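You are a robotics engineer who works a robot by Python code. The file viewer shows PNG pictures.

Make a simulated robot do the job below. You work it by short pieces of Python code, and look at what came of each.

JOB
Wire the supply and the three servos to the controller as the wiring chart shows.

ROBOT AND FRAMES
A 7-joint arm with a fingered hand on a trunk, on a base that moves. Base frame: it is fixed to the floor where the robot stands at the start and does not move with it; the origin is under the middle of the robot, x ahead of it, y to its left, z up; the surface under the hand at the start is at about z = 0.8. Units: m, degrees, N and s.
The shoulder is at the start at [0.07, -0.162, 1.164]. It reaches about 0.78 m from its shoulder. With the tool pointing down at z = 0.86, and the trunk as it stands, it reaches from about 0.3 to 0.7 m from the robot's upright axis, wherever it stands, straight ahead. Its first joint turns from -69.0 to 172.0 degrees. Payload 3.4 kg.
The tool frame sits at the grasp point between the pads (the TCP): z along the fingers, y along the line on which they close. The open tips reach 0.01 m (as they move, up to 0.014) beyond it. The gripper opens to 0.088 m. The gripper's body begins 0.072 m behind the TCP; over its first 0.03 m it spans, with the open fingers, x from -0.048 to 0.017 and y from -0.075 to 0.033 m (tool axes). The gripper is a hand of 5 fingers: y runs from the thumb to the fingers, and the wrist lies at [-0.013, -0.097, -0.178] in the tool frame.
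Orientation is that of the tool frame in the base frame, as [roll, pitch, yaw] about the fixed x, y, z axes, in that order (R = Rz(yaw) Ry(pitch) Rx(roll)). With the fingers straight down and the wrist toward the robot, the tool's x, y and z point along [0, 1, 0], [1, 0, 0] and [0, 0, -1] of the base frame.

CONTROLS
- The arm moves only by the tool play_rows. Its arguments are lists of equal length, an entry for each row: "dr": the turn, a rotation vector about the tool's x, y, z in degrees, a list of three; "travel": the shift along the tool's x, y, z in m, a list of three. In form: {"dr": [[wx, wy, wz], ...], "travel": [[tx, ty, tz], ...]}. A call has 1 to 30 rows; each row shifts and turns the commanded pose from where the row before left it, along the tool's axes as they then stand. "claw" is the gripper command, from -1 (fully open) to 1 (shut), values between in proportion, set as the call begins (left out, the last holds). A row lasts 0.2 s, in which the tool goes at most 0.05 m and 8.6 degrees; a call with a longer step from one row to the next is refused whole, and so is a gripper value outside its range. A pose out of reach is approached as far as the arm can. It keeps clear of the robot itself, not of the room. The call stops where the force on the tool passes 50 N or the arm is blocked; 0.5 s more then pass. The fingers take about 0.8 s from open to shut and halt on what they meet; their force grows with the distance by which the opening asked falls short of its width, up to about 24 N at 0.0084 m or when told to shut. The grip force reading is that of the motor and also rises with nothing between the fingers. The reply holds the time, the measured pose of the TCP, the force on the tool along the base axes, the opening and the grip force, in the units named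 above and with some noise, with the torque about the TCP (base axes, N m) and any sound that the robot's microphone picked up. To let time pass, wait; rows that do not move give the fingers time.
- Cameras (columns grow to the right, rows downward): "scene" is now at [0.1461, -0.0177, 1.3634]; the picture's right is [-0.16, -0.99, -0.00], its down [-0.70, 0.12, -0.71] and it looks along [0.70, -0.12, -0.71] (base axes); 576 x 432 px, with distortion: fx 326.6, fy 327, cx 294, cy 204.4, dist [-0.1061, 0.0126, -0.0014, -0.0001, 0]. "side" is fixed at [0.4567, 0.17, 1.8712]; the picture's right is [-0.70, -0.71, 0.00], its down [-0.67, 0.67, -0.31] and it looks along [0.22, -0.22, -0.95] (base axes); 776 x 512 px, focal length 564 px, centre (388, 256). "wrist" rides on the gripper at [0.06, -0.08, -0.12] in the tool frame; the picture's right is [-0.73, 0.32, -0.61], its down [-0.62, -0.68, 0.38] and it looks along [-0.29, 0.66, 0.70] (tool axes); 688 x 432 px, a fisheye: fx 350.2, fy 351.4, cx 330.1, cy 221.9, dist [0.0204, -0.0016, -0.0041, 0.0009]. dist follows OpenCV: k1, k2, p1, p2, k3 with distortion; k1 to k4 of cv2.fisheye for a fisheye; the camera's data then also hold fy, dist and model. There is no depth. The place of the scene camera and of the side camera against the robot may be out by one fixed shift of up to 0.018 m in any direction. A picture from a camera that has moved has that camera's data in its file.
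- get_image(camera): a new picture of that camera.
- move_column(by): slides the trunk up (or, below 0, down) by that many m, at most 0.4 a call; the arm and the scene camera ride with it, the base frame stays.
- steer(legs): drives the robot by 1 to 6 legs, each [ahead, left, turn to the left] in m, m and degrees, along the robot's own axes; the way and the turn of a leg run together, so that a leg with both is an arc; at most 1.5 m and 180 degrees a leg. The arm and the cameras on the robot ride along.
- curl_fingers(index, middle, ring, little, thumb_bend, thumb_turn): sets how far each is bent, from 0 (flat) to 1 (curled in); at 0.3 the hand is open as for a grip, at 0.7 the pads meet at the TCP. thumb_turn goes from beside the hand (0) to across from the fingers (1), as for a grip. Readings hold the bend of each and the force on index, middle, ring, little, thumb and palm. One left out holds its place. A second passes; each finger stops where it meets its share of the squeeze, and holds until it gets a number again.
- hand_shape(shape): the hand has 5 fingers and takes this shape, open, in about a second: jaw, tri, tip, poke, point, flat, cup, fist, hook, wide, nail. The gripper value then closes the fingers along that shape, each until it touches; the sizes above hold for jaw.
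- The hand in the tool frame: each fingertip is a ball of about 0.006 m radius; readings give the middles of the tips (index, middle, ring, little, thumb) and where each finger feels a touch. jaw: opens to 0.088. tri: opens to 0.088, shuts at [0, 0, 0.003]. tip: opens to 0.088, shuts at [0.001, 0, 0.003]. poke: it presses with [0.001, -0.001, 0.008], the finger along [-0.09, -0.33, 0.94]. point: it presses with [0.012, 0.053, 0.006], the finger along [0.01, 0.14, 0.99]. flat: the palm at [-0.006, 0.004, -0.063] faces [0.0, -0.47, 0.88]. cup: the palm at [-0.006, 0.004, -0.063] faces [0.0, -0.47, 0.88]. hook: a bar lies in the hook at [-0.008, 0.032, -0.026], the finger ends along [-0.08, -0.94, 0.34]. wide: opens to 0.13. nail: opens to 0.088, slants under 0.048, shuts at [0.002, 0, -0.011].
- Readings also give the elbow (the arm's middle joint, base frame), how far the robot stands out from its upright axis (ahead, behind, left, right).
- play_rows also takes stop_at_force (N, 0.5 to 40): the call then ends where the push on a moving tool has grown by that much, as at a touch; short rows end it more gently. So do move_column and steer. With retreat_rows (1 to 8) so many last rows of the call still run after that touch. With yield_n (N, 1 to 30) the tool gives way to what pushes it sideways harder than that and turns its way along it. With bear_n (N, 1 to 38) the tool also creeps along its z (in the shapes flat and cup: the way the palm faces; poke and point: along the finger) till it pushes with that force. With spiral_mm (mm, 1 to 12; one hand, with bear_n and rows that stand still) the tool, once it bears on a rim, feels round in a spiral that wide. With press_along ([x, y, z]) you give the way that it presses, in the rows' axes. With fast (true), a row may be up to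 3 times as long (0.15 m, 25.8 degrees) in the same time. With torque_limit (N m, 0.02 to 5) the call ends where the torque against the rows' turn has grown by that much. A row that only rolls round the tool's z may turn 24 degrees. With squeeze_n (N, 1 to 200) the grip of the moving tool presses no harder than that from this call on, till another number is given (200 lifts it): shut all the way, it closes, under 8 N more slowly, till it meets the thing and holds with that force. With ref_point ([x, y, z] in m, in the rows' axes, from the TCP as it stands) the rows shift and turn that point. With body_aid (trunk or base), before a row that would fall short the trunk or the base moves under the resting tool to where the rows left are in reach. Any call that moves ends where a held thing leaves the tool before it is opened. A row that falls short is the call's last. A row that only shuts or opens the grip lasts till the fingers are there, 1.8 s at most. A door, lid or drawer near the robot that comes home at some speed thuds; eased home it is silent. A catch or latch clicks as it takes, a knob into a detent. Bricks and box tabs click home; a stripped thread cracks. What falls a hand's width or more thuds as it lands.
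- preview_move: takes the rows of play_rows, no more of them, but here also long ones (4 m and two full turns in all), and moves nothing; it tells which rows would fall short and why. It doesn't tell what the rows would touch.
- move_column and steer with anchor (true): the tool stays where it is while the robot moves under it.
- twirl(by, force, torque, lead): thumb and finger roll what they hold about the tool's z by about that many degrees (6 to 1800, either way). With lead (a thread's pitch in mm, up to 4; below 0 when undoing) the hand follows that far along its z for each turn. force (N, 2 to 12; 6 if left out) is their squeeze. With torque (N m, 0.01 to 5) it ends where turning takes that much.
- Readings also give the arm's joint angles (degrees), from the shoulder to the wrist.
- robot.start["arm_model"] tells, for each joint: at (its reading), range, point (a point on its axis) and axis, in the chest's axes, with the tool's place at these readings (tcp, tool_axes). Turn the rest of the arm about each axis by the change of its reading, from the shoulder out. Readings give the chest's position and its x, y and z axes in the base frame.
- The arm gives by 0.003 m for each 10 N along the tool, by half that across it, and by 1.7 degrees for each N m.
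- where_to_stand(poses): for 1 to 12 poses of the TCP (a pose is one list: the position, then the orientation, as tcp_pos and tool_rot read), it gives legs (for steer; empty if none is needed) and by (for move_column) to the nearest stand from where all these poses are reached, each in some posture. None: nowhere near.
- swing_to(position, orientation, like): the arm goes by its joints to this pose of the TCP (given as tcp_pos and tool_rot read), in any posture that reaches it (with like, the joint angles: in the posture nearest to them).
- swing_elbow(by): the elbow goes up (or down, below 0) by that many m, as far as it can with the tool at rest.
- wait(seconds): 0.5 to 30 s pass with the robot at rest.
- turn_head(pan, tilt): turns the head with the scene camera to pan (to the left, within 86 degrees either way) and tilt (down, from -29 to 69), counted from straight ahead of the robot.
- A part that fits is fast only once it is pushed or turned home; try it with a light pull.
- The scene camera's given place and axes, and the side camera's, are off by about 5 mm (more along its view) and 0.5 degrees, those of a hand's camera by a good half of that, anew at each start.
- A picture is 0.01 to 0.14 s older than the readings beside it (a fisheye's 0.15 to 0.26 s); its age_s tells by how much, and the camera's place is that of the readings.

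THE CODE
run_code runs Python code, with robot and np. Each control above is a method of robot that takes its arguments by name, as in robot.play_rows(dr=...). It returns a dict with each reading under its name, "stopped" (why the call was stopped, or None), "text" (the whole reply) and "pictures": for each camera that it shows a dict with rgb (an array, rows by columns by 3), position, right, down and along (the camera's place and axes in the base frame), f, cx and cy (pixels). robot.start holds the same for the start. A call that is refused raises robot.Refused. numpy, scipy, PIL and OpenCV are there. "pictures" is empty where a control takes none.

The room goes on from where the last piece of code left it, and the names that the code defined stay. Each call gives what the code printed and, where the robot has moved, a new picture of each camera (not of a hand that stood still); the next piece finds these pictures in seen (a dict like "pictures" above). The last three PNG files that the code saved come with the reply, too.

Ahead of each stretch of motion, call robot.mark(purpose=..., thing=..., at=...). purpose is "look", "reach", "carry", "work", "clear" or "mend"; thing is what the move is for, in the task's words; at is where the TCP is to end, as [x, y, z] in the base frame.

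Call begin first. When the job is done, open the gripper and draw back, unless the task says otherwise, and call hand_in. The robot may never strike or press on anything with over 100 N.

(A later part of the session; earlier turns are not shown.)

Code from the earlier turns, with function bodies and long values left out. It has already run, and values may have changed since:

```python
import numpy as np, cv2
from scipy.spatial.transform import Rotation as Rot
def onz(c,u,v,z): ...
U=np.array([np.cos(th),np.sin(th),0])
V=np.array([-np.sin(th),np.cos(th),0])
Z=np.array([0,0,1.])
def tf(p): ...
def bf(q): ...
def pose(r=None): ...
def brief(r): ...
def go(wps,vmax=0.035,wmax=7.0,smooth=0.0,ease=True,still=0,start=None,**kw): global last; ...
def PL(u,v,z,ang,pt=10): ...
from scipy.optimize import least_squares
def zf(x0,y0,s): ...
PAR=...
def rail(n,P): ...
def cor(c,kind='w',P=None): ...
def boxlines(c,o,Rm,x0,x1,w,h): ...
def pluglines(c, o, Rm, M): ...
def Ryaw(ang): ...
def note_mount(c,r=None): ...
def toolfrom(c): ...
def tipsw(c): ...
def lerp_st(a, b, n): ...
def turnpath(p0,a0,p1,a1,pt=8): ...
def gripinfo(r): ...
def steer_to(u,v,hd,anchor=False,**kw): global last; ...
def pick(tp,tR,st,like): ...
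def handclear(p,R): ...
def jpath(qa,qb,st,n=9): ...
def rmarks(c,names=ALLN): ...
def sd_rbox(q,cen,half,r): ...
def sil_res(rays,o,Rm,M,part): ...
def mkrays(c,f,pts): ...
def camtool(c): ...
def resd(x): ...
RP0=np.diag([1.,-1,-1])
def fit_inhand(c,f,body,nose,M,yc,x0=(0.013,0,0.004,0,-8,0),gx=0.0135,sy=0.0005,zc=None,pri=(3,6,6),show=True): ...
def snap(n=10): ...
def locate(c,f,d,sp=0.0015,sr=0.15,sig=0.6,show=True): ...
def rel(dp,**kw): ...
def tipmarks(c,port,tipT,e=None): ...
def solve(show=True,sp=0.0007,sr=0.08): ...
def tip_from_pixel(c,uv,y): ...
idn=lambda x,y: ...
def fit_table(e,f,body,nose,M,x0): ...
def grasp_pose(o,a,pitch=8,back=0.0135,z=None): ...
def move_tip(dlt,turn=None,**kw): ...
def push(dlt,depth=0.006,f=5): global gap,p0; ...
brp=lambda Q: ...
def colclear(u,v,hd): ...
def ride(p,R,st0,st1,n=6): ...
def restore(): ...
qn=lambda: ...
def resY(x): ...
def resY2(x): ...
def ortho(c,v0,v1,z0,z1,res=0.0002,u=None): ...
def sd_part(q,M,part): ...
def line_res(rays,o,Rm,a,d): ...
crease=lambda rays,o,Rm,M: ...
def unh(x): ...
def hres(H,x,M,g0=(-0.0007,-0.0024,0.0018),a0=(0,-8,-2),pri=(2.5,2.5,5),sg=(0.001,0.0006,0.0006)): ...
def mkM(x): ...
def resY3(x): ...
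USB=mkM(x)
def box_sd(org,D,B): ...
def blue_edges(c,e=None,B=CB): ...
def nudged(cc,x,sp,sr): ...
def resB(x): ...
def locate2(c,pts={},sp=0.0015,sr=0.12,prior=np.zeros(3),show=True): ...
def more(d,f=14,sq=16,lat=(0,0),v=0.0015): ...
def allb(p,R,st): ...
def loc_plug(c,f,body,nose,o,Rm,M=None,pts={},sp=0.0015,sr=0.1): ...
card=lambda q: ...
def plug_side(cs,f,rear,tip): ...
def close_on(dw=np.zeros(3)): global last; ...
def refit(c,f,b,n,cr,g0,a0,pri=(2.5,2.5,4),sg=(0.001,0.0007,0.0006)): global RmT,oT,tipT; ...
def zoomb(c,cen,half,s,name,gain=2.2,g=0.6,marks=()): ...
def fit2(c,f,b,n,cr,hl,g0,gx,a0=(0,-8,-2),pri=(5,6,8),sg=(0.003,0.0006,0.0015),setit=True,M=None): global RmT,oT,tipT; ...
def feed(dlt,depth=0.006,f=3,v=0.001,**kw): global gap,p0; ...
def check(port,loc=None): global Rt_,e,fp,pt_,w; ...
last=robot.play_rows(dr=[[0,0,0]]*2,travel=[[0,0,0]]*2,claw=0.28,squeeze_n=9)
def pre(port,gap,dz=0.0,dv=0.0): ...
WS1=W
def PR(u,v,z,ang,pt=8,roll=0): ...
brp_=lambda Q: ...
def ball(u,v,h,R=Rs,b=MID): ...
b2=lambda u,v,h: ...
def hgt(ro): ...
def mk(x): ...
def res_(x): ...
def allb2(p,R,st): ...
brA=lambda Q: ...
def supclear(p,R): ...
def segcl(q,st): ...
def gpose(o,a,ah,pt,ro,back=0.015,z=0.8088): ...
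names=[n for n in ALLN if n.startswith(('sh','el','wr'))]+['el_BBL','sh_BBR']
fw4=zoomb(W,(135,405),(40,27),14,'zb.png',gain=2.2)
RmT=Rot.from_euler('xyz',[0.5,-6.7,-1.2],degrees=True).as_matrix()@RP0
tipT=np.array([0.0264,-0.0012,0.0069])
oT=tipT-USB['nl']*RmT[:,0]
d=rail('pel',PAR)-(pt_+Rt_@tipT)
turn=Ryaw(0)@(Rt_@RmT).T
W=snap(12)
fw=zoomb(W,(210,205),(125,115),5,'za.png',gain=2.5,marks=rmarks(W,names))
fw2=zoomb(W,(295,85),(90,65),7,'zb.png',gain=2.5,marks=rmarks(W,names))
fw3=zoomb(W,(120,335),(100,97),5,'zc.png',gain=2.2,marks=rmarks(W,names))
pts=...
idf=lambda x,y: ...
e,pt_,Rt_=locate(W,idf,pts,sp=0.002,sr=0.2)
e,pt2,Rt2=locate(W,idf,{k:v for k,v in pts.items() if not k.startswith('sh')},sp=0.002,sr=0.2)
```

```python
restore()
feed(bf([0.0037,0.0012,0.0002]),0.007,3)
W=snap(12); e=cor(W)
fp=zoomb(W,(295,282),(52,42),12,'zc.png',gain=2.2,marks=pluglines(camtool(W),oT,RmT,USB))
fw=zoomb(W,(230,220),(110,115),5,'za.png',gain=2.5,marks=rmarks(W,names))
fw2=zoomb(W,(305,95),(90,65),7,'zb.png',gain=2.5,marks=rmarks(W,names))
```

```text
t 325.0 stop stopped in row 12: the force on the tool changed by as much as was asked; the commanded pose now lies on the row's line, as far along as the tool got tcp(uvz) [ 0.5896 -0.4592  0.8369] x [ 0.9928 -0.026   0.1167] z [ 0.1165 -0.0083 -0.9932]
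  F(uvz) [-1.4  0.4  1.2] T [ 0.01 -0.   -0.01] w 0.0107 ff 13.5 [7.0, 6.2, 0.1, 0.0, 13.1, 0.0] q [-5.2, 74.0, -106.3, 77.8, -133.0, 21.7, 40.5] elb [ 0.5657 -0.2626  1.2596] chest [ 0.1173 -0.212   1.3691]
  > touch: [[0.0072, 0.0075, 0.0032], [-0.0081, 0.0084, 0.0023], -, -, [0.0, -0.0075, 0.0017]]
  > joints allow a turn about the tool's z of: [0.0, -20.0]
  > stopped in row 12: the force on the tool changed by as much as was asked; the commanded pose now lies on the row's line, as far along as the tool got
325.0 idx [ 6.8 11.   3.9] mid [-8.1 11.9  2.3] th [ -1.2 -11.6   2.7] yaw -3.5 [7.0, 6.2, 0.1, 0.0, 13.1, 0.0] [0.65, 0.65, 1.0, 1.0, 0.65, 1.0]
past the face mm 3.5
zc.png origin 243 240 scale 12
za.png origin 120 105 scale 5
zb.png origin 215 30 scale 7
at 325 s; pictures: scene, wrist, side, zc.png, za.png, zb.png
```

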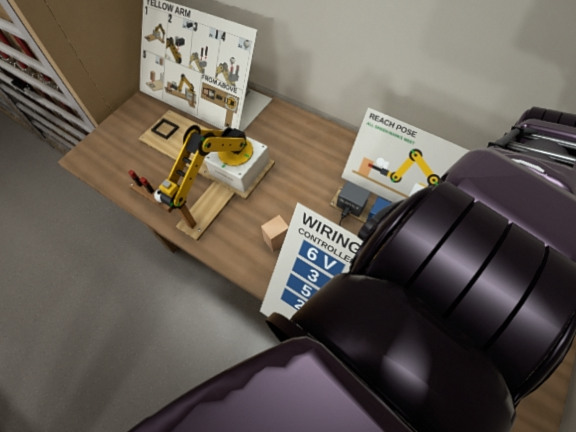

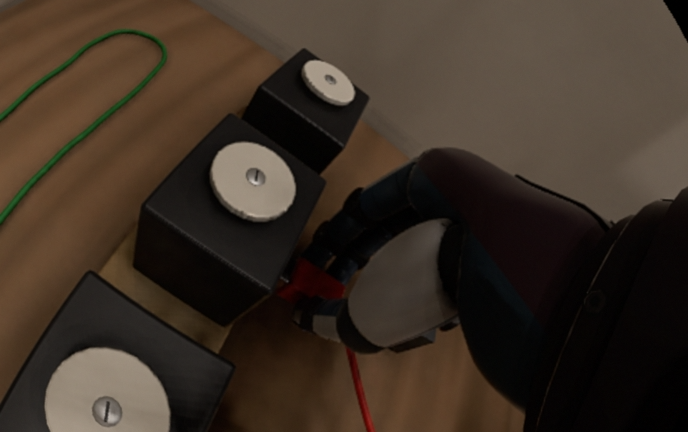

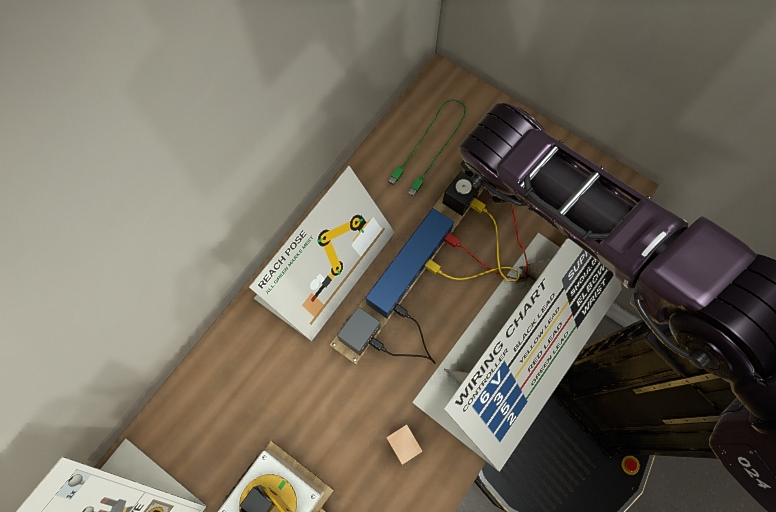

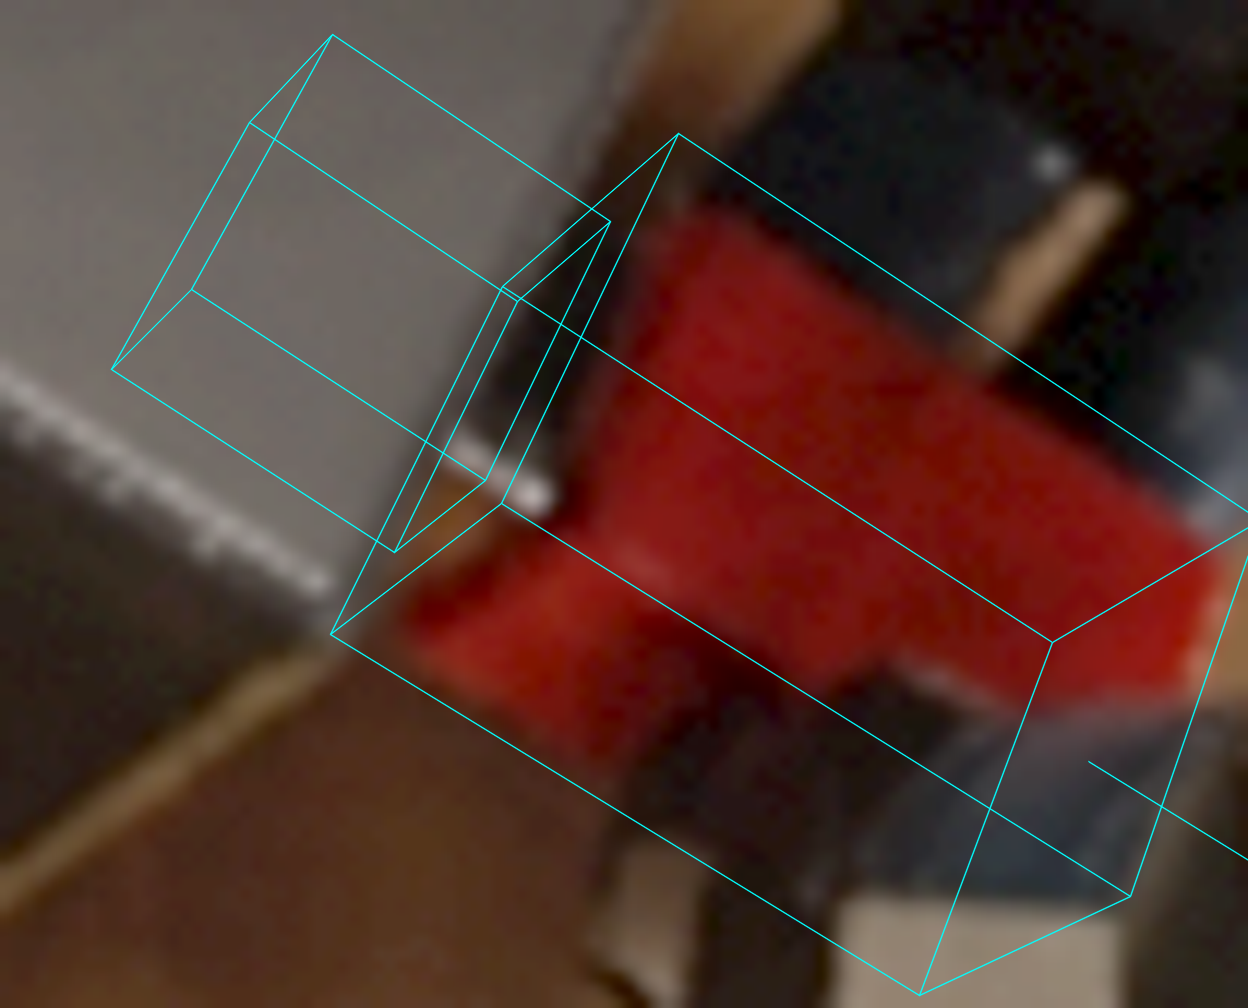

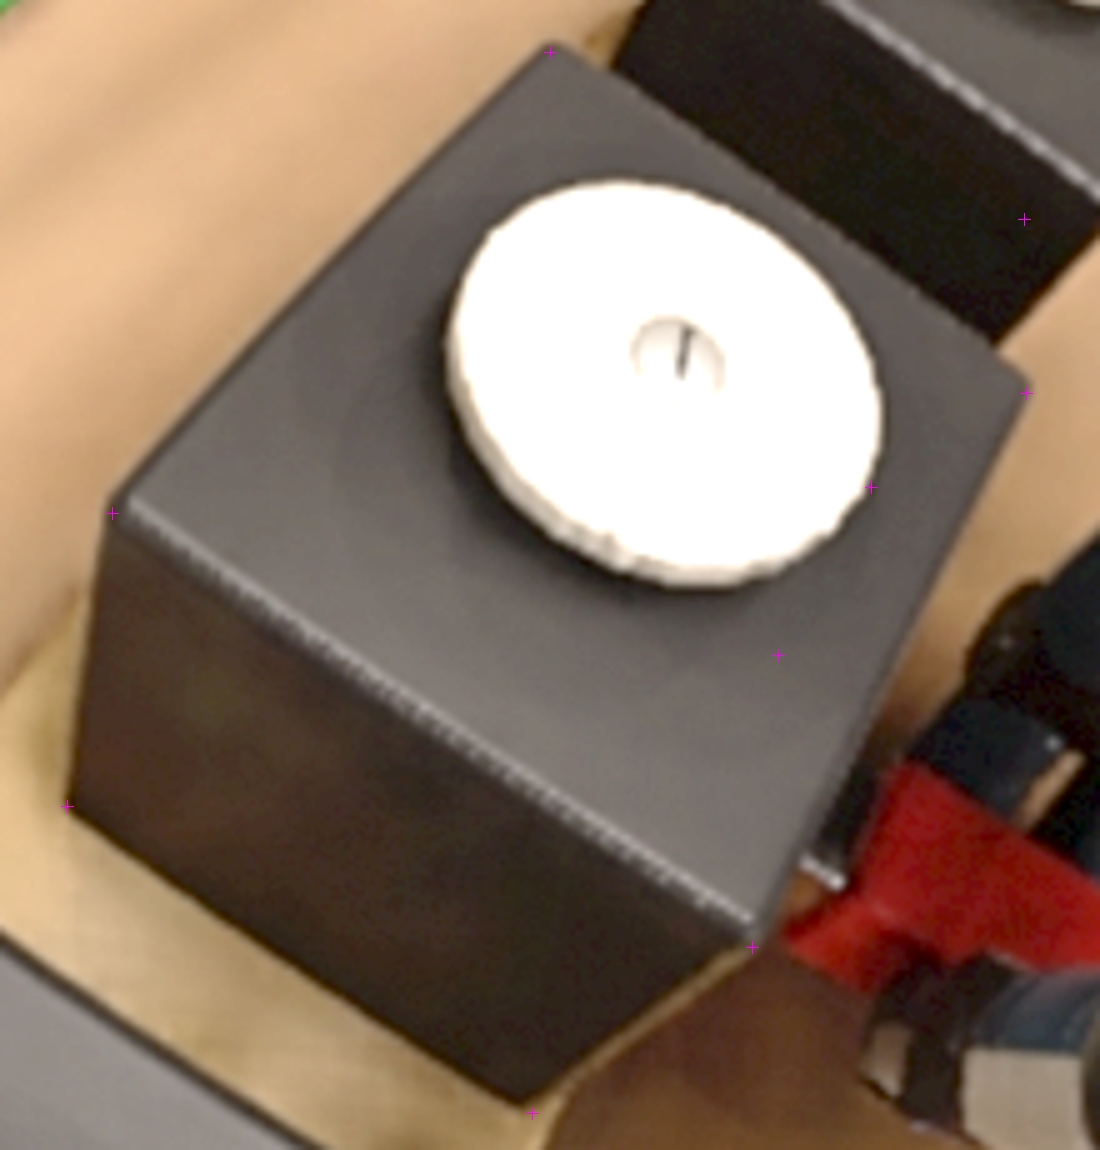

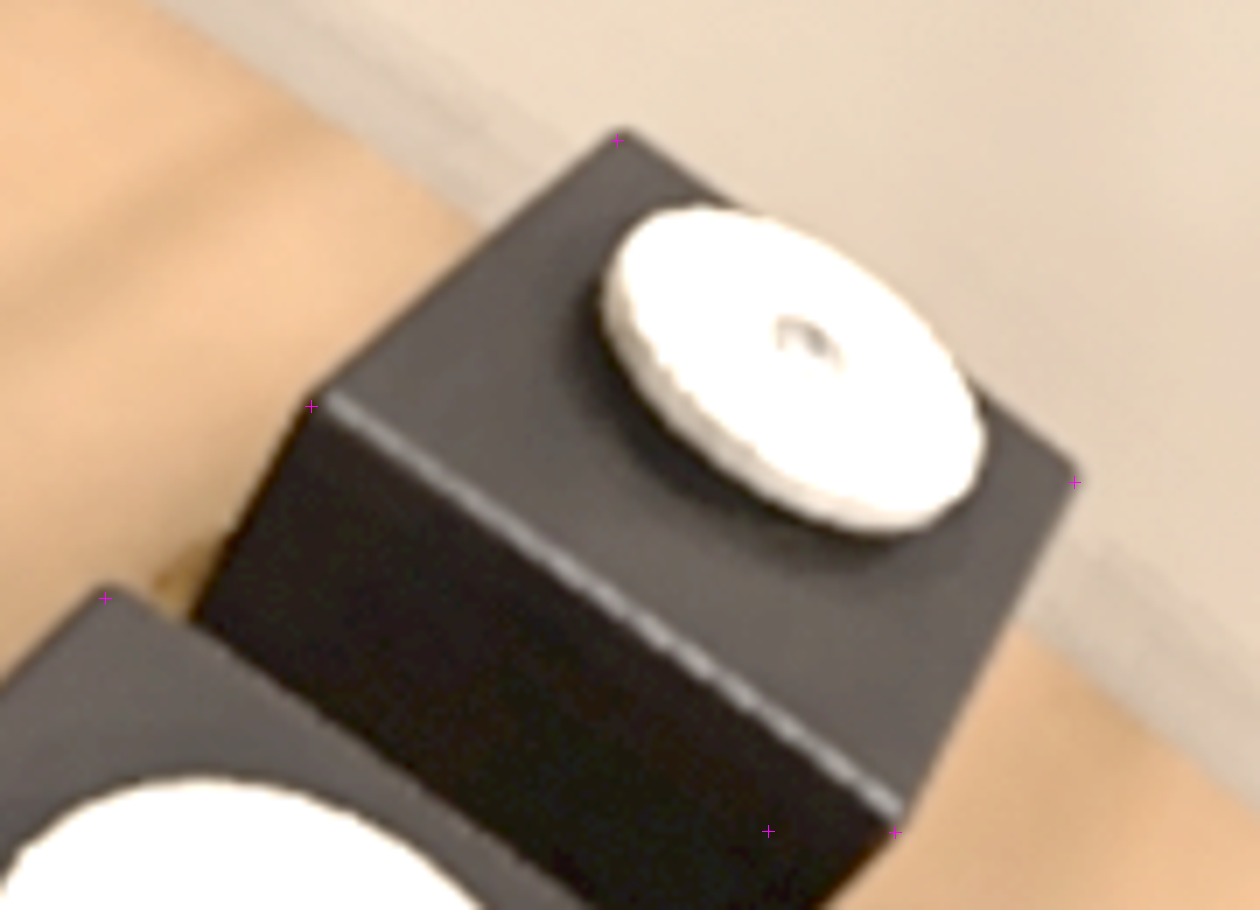

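```python
restore()
pts={n:np.array(fw(*xy)) for n,xy in dict(el_TBR=(552,36),el_TBL=(112,499),el_TFL=(757,937),el_TFR=(1037,382),el_BFL=(523,1108),el_BBL=(66,808)).items()}
pts.update({n:np.array(fw2(*xy)) for n,xy in dict(wr_TBL=(314,392),wr_TBR=(623,121),wr_TFR=(1085,469),wr_TFL=(903,820)).items()})
e,pt_,Rt_=locate(W,idf,pts,sp=0.002,sr=0.2)
print('tip to port (old in-hand)',tf(rail('pel',PAR)-(pt_+Rt_@tipT))*1e3)
b=[(745,215),(850,290),(1000,388),(1200,535),(1222,580),(670,215),(400,625),(480,705),(580,775)]
n=[(600,200),(400,540)]
hl=[(460,455),(535,495)]
s=fit2(W,fp,b,n,[],hl,(-0.0008,-0.0011,0.0035),0.0145,a0=(2.9,-7,-0.5),pri=(3,3,3),sg=(0.001,0.0005,0.0007),setit=False) if False else None
ct=camtool(W); B=mkrays(ct,fp,b); N=mkrays(ct,fp,n); L=mkrays(ct,fp,hl)
def rr(x):
    o,Rm=unh(x)
    return np.r_[sil_res(B,o,Rm,USB,'b')/0.0003,sil_res(N,o,Rm,USB,'n')/0.0003,line_res(L,o,Rm,[0,USB['nw']/2-0.0003,USB['nh']/2-0.0002],[1,0,0])/0.00015,(o-0.0145*Rm[:,0]-[-0.0005,-0.0011,0.0035])/np.array([0.001,0.0005,0.0007]),(x[3:]-[2.9,-7.2,-0.5])/3]
s=least_squares(rr,[14,-1.2,5.3,2.9,-7.2,-0.5],jac='3-point',loss='soft_l1',f_scale=2); o,Rm=unh(s.x); tp=o+USB['nl']*Rm[:,0]; print(s.x.round(1),tp.round(4),np.sqrt(np.mean(s.fun**2)).round(2))
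print('tip to port',tf(rail('pel',PAR)-(pt_+Rt_@tp))*1e3,tf(Rt_@Rm[:,0]).round(3))
```

```text
camera shift uvz mm [-0.23 -0.11 -1.48] turn [-0.    0.01 -0.  ] res px [ 0.2  0.5 -0.4  0.1  0.1  0.5 -0.8  0.1  2.1  0.2 -0.3 -1.8  0.3 -0.6
  0.   0.6 -0.4  0.1  0.2 -0.4]
tip to port (old in-hand) [-3.7216  0.4016  0.0645]
[13.7 -1.3  4.6  1.7 -4.6 -0.3] [ 0.0257 -0.0013  0.0056] 0.64
tip to port [-2.8811  0.2624 -1.1403] [ 0.999 -0.019  0.037]
at 325 s; pictures: none, as the robot has not moved
```

```python
restore()
more(0.016,16,19,lat=(0.0003,0.0005))
W=snap(8); fp=zoomb(W,(305,282),(52,42),12,'zc.png',gain=2.5,marks=pluglines(camtool(W),oT,RmT,USB))
```

```text
t 327.7 stop None tcp(uvz) [ 0.6002 -0.4591  0.8388] x [ 0.9934 -0.026   0.1115] z [ 0.1113 -0.0082 -0.9938]
  F(uvz) [-11.2  -2.1   0.7] T [-0.02  0.   -0.06] w 0.0095 ff 18.8 [13.2, 8.4, 0.0, 0.0, 18.5, 0.1] q [-3.5, 74.0, -108.3, 75.1, -126.0, 19.5, 33.5] elb [ 0.5648 -0.2617  1.2609] chest [ 0.1144 -0.2113  1.3675]
  > mean force: [-9.73, -4.14, 1.26]
  > touch: [[0.0081, 0.0078, 0.003], [-0.0077, 0.0081, 0.0031], -, -, [-0.0007, -0.0079, 0.0021]]
  > joints allow a turn about the tool's z of: [0.0, -20.0]
  > heard: snap
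327.7 idx [ 7.9 10.6  3.3] mid [-8.1 11.9  2.3] th [ -1.2 -11.6   2.7] yaw -4.6 [13.2, 8.4, 0.0, 0.0, 18.5, 0.1] [0.66, 0.65, 1.0, 1.0, 0.65, 1.0]
tcp past the first touch mm 14.2
zc.png origin 253 240 scale 12
at 328 s; pictures: scene, wrist, side, zc.png
```

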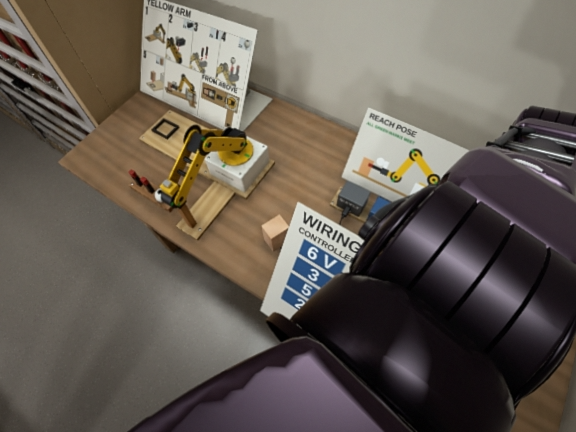

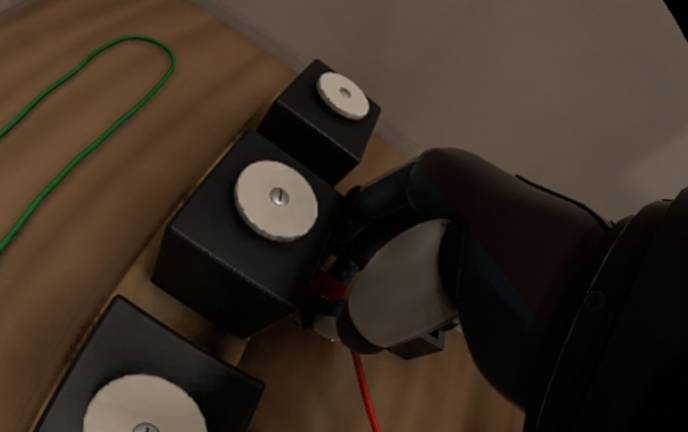

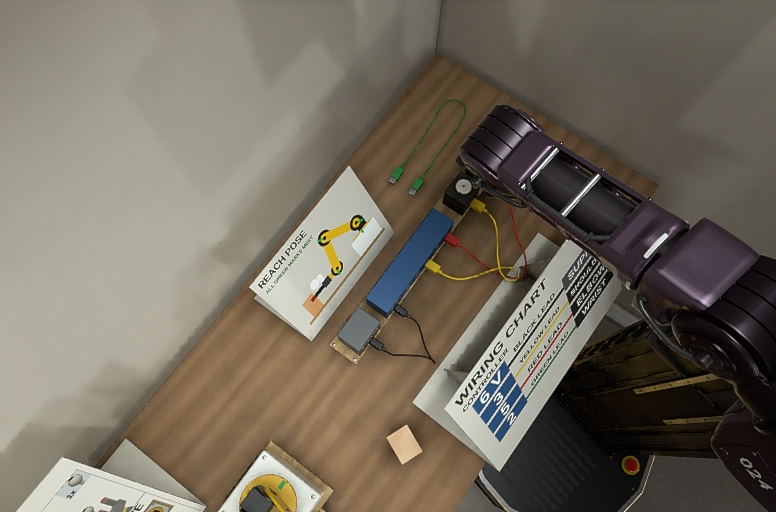

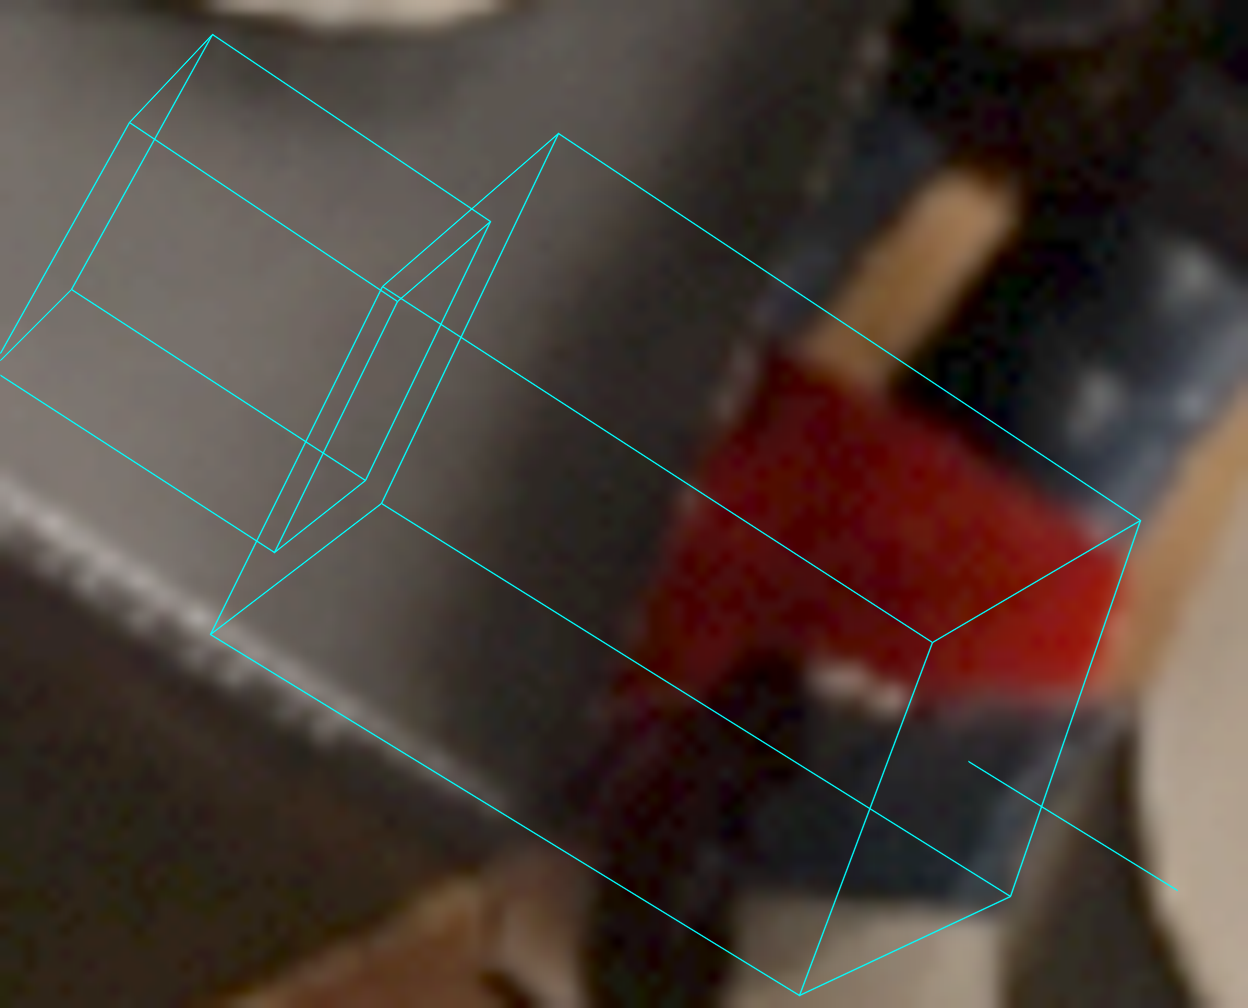

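```python
restore()
W=snap(14); e=cor(W)
fw=zoomb(W,(255,235),(110,115),5,'za.png',gain=2.5,marks=rmarks(W,names))
fw2=zoomb(W,(320,110),(80,60),7,'zb.png',gain=2.5,marks=rmarks(W,names))
fp=zoomb(W,(330,285),(28,24),20,'zc.png',gain=2.5)
```

```text
za.png origin 145 120 scale 5
zb.png origin 240 50 scale 7
zc.png origin 302 261 scale 20
at 328 s; pictures: za.png, zb.png, zc.png
```

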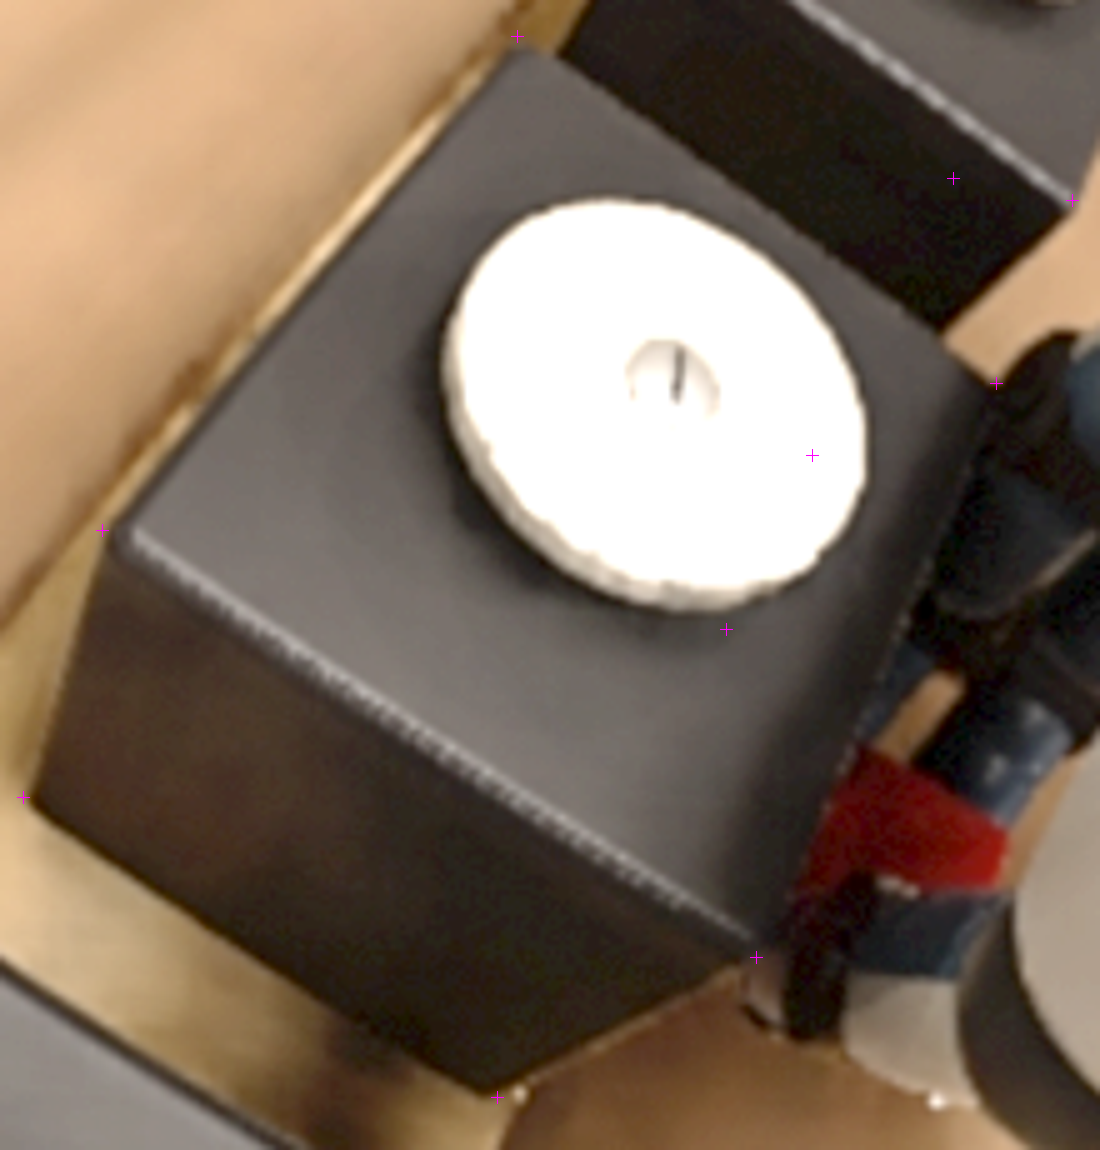

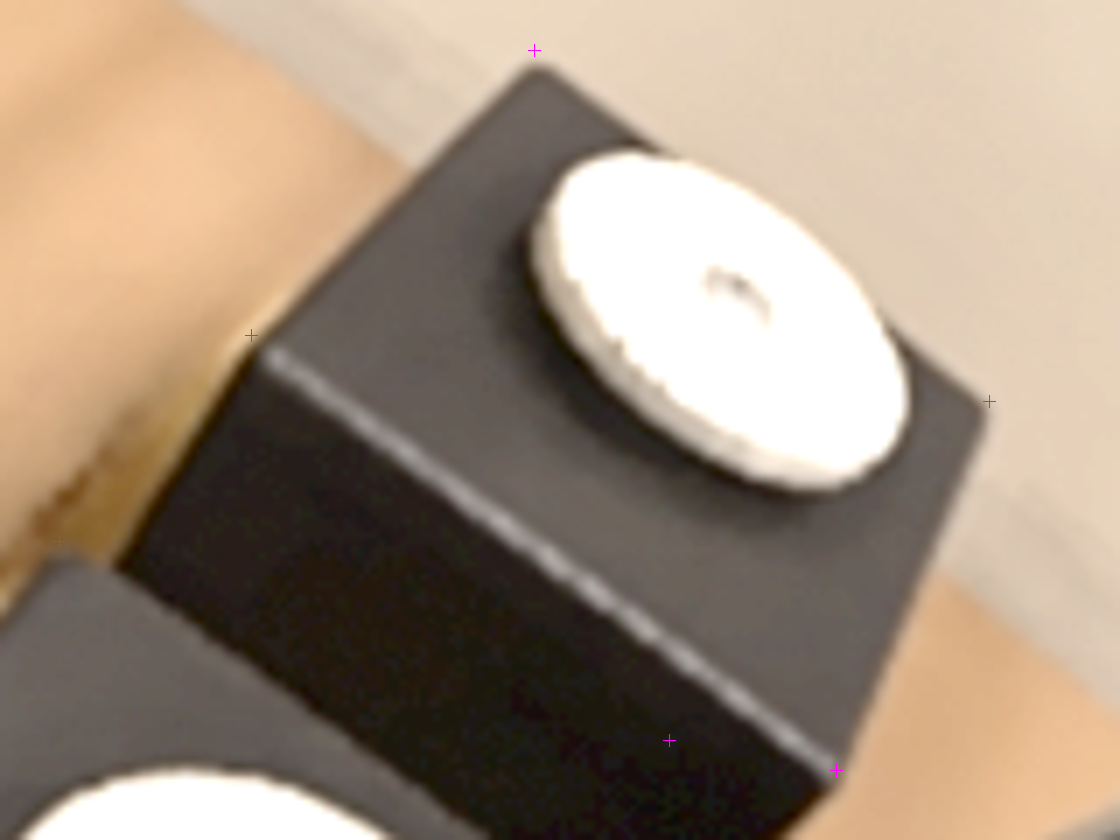

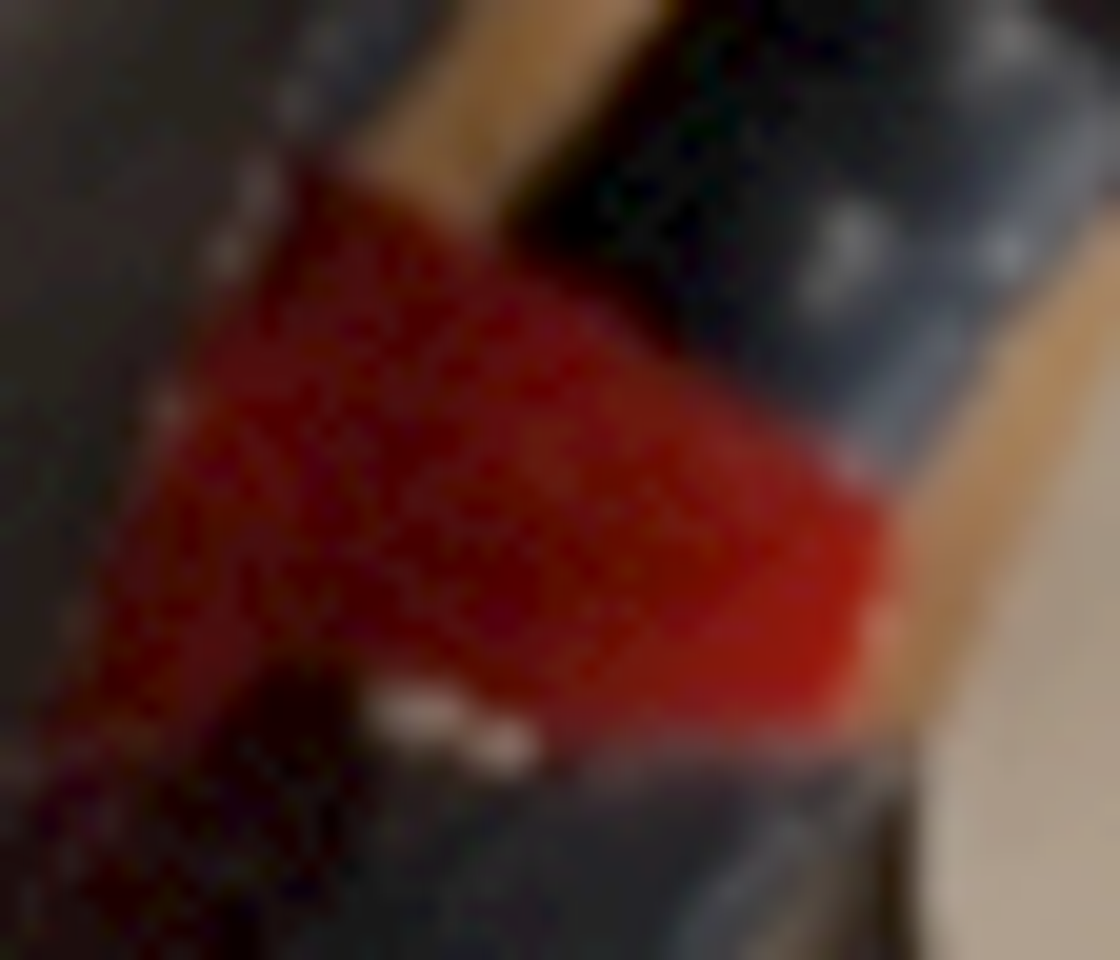

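```python
restore()
pts={n:np.array(fw(*xy)) for n,xy in dict(el_TBR=(522,38),el_TBL=(110,535),el_TFR=(998,386),el_BFL=(490,1099),el_BBL=(28,804)).items()}
pts.update({n:np.array(fw2(*xy)) for n,xy in dict(wr_TBL=(254,346),wr_TBR=(538,57),wr_TFR=(993,410),wr_TFL=(838,780)).items()})
e,pt_,Rt_=locate(W,idf,pts,sp=0.002,sr=0.2)
Bq=mkrays(e,fp,[(893,560),(868,640),(845,715),(500,255),(700,375),(830,458)])
def rr(x): return sil_res(Bq,rail('pel',PAR)+bf([x[0]/1000,x[1]/1000,0]),Ryaw(0),USB,'b')/0.0002
s=least_squares(rr,[0.1,0.1],jac='3-point'); print('front offset mm',s.x.round(2),s.fun.round(1))
print('edge of face',[tf(onz(e,*fp(*xy),0.8635)).round(4) for xy in ((290,180),(180,420),(80,650))])
```

```text
camera shift uvz mm [0.53 0.17 0.29] turn [-0.06  0.08  0.07] res px [-0.2  0.8 -0.4 -0.1 -0.   0.5  1.8  0.2 -0.3 -0.8  0.2 -0.4 -0.1  0.1
 -0.2 -0.2  0.  -0.3]
front offset mm [-0.26 -1.18] [ 0.5 -0.3 -0.1 -0.8  0.2  0.4]
edge of face [array([ 0.6136, -0.4484,  0.8635]), array([ 0.6138, -0.443 ,  0.8635]), array([ 0.6138, -0.4382,  0.8635])]
at 328 s; pictures: none, as the robot has not moved
```

```python
restore()
p,R=pose()
robot.mark(purpose='clear',thing='red plug in the ELBOW servo',at=[float(x) for x in bf([0.593,-0.455,0.868])])
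go([(p-U*0.007,R),(p-U*0.011,R)],vmax=0.004,ease=False,claw=0.3,squeeze_n=12); gripinfo(last)
Y=PL(0.5953,-0.3776,0.8364,0,8)
robot.mark(purpose='reach',thing='yellow plug in the SHOULDER servo, 2 mm short of home',at=[float(x) for x in Y[0]])
go([PL(0.593,-0.458,0.862,0,7.5),PL(0.592,-0.44,0.872,0,8),PL(0.593,-0.395,0.872,0,8),PL(0.5945,-0.3776,0.858,0,8)],vmax=0.018,smooth=0.5,still=2); print(tf(pose()[0]))
W=snap(12); e=cor(W)
fw=zoomb(W,(265,270),(125,115),5,'za.png',gain=2.2,marks=rmarks(W,names)+pluglines(e,rail('psh',PAR)-U*0.0018,Ryaw(0),USB))
```

```text
t 328.8 stop None tcp(uvz) [ 0.5944 -0.4565  0.8385] x [ 0.9929 -0.0243  0.1167] z [ 0.1165 -0.0081 -0.9932]
  F(uvz) [-0.2  1.   0. ] T [ 0.01 -0.01  0.01] w 0.0303 ff 0.0 [0.0, 0.1, 0.0, 0.0, 0.0, 0.0] q [-4.9, 74.1, -106.4, 77.1, -131.1, 21.3, 38.5] elb [ 0.566  -0.2615  1.259 ] chest [ 0.1173 -0.2108  1.3688]
  > joints allow a turn about the tool's z of: [0.0, -20.0]
328.8 idx [ 8.  22.1  2.8] mid [-7.2 22.   3.8] th [ -1.2 -23.    3.4] yaw 0.4 [0.0, 0.1, 0.0, 0.0, 0.0, 0.0] [0.56, 0.55, 0.98, 1.0, 0.57, 1.0]
t 331.1 stop None tcp(uvz) [ 0.5935 -0.3781  0.8568] x [ 0.9907 -0.      0.1357] z [ 0.1357 -0.0035 -0.9907]
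  F(uvz) [-0.7 -0.7 -0.1] T [ 0.01 -0.   -0.04] w 0.031 ff 0.0 [0.1, 0.1, 0.1, 0.1, 0.1, 0.1] q [1.5, 81.0, -98.7, 91.1, -129.3, 37.1, 33.3] elb [ 0.5797 -0.2543  1.294 ] chest [ 0.1174 -0.2107  1.3688]
  > mean force: [0.04, 0.09, 0.08]
  > joints allow a turn about the tool's z of: [290.0, -30.0]
[ 0.5935 -0.3781  0.8568]
za.png origin 140 155 scale 5
at 331 s; pictures: scene, wrist, side, za.png
```

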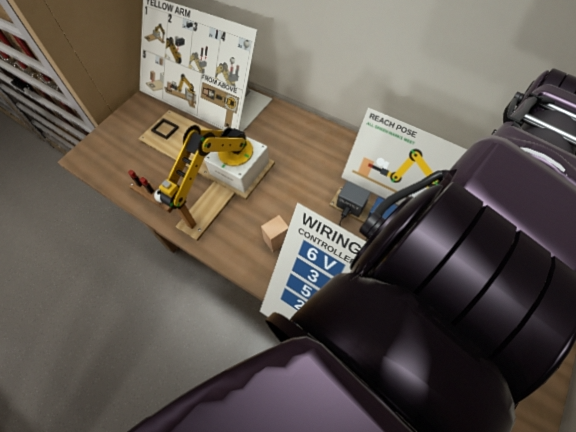

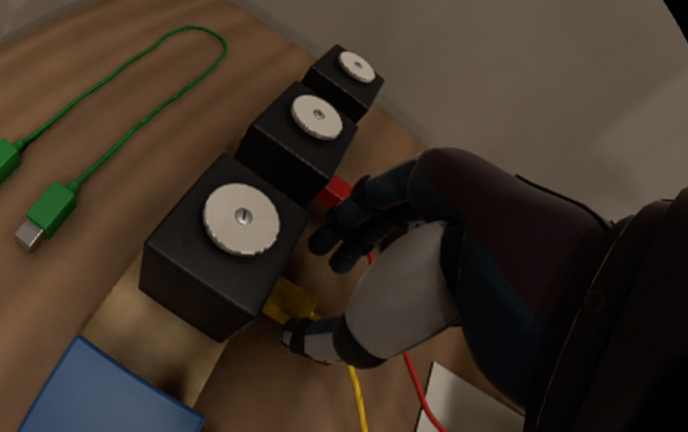

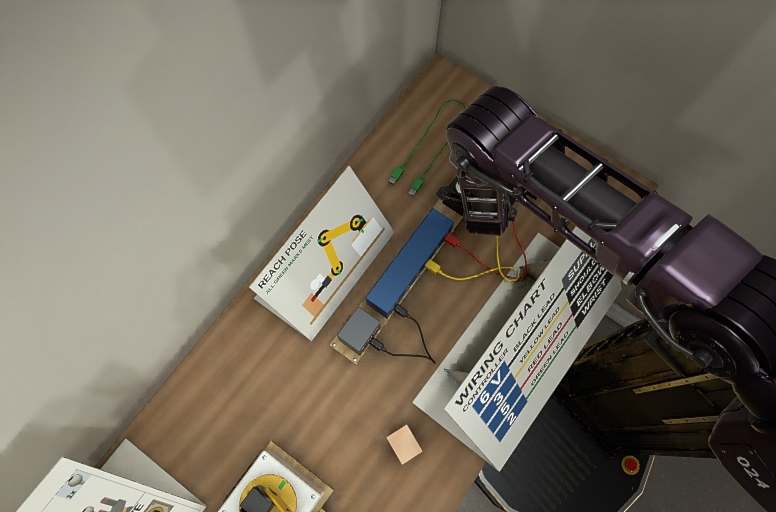

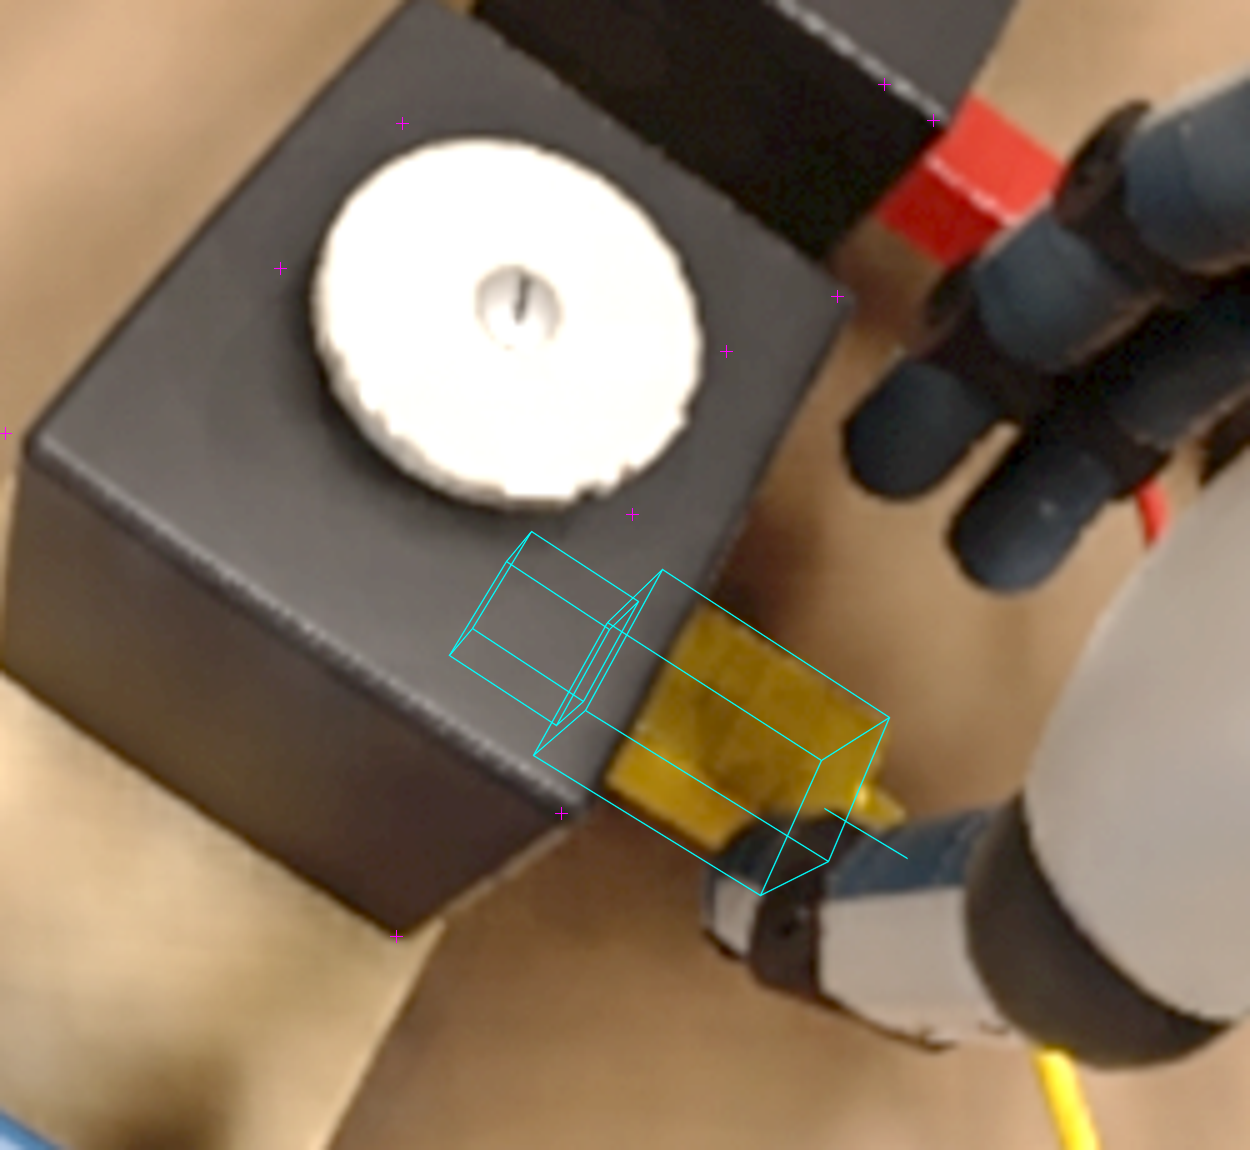

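```python
restore()
pts={n:np.array(fw(*xy)) for n,xy in dict(sh_TBR=(424,-8),sh_TBL=(22,440),sh_TFR=(858,298),sh_TFL=(583,815),sh_BFL=(403,943),el_TFL=(950,120)).items()}
e,pt_,Rt_=locate2(W,pts,sp=0.002,sr=0.15)
tgt=rail('psh',PAR)-U*(0.0018+0.0165)-V*0.0015+Z*0.0032
d=tgt-pt_; print(tf(d)*1e3)
p,R=pose()
go([(p+d+Z*0.012,R),(p+d,R)],vmax=0.005,ease=False,stop_at_force=2.5,still=1)
last=robot.play_rows(dr=[[0,0,0]]*4,travel=[[0,0,0]]*4,claw=1,squeeze_n=19); brief(last); gripinfo(last)
W=snap(10); e=cor(W)
fw=zoomb(W,(255,235),(110,115),5,'za.png',gain=2.5,marks=rmarks(W,names))
```

```text
14 edge pts; shift uvz mm [1.46 0.91 0.1 ] turn [ 0.02 -0.01  0.03] rms 0.77
[  0.2995   0.682  -21.3985]
t 332.7 stop None tcp(uvz) [ 0.5929 -0.3773  0.8365] x [ 0.9907 -0.      0.1357] z [ 0.1357 -0.0035 -0.9907]
  F(uvz) [-0.2  0.1 -0.2] T [-0.01  0.02  0.  ] w 0.031 ff 0.1 [0.0, 0.0, 0.1, 0.1, 0.0, 0.1] q [1.3, 77.1, -98.5, 86.0, -127.5, 36.4, 31.8] elb [ 0.5732 -0.2505  1.2739] chest [ 0.1173 -0.2106  1.3688]
  > joints allow a turn about the tool's z of: [300.0, -30.0]
t 334.6 stop None tcp(uvz) [ 0.5931 -0.3769  0.8365] x [0.9907 0.     0.1357] z [ 0.1357 -0.0052 -0.9907]
  F(uvz) [0.7 0.3 0.7] T [-0.01  0.03  0.01] w 0.0098 ff 19.1 [8.6, 9.1, 0.0, 0.1, 18.2, 0.1] q [1.3, 77.1, -98.5, 86.0, -127.5, 36.4, 31.7] elb [ 0.5732 -0.2505  1.2739] chest [ 0.1175 -0.2104  1.3688]
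  > mean force: [-0.17, 0.08, 0.05]
  > touch: [[0.0073, 0.0066, 0.0032], [-0.0081, 0.0057, 0.0022], -, -, [-0.0006, -0.0096, 0.0018]]
  > joints allow a turn about the tool's z of: [300.0, -30.0]
334.6 idx [7.7 8.7 2.7] mid [-7.3  8.6  3.3] th [ -0.7 -13.8   2. ] yaw 0.4 [8.6, 9.1, 0.0, 0.1, 18.2, 0.1] [0.67, 0.68, 0.98, 0.99, 0.63, 1.0]
za.png origin 145 120 scale 5
at 335 s; pictures: scene, wrist, side, za.png
```

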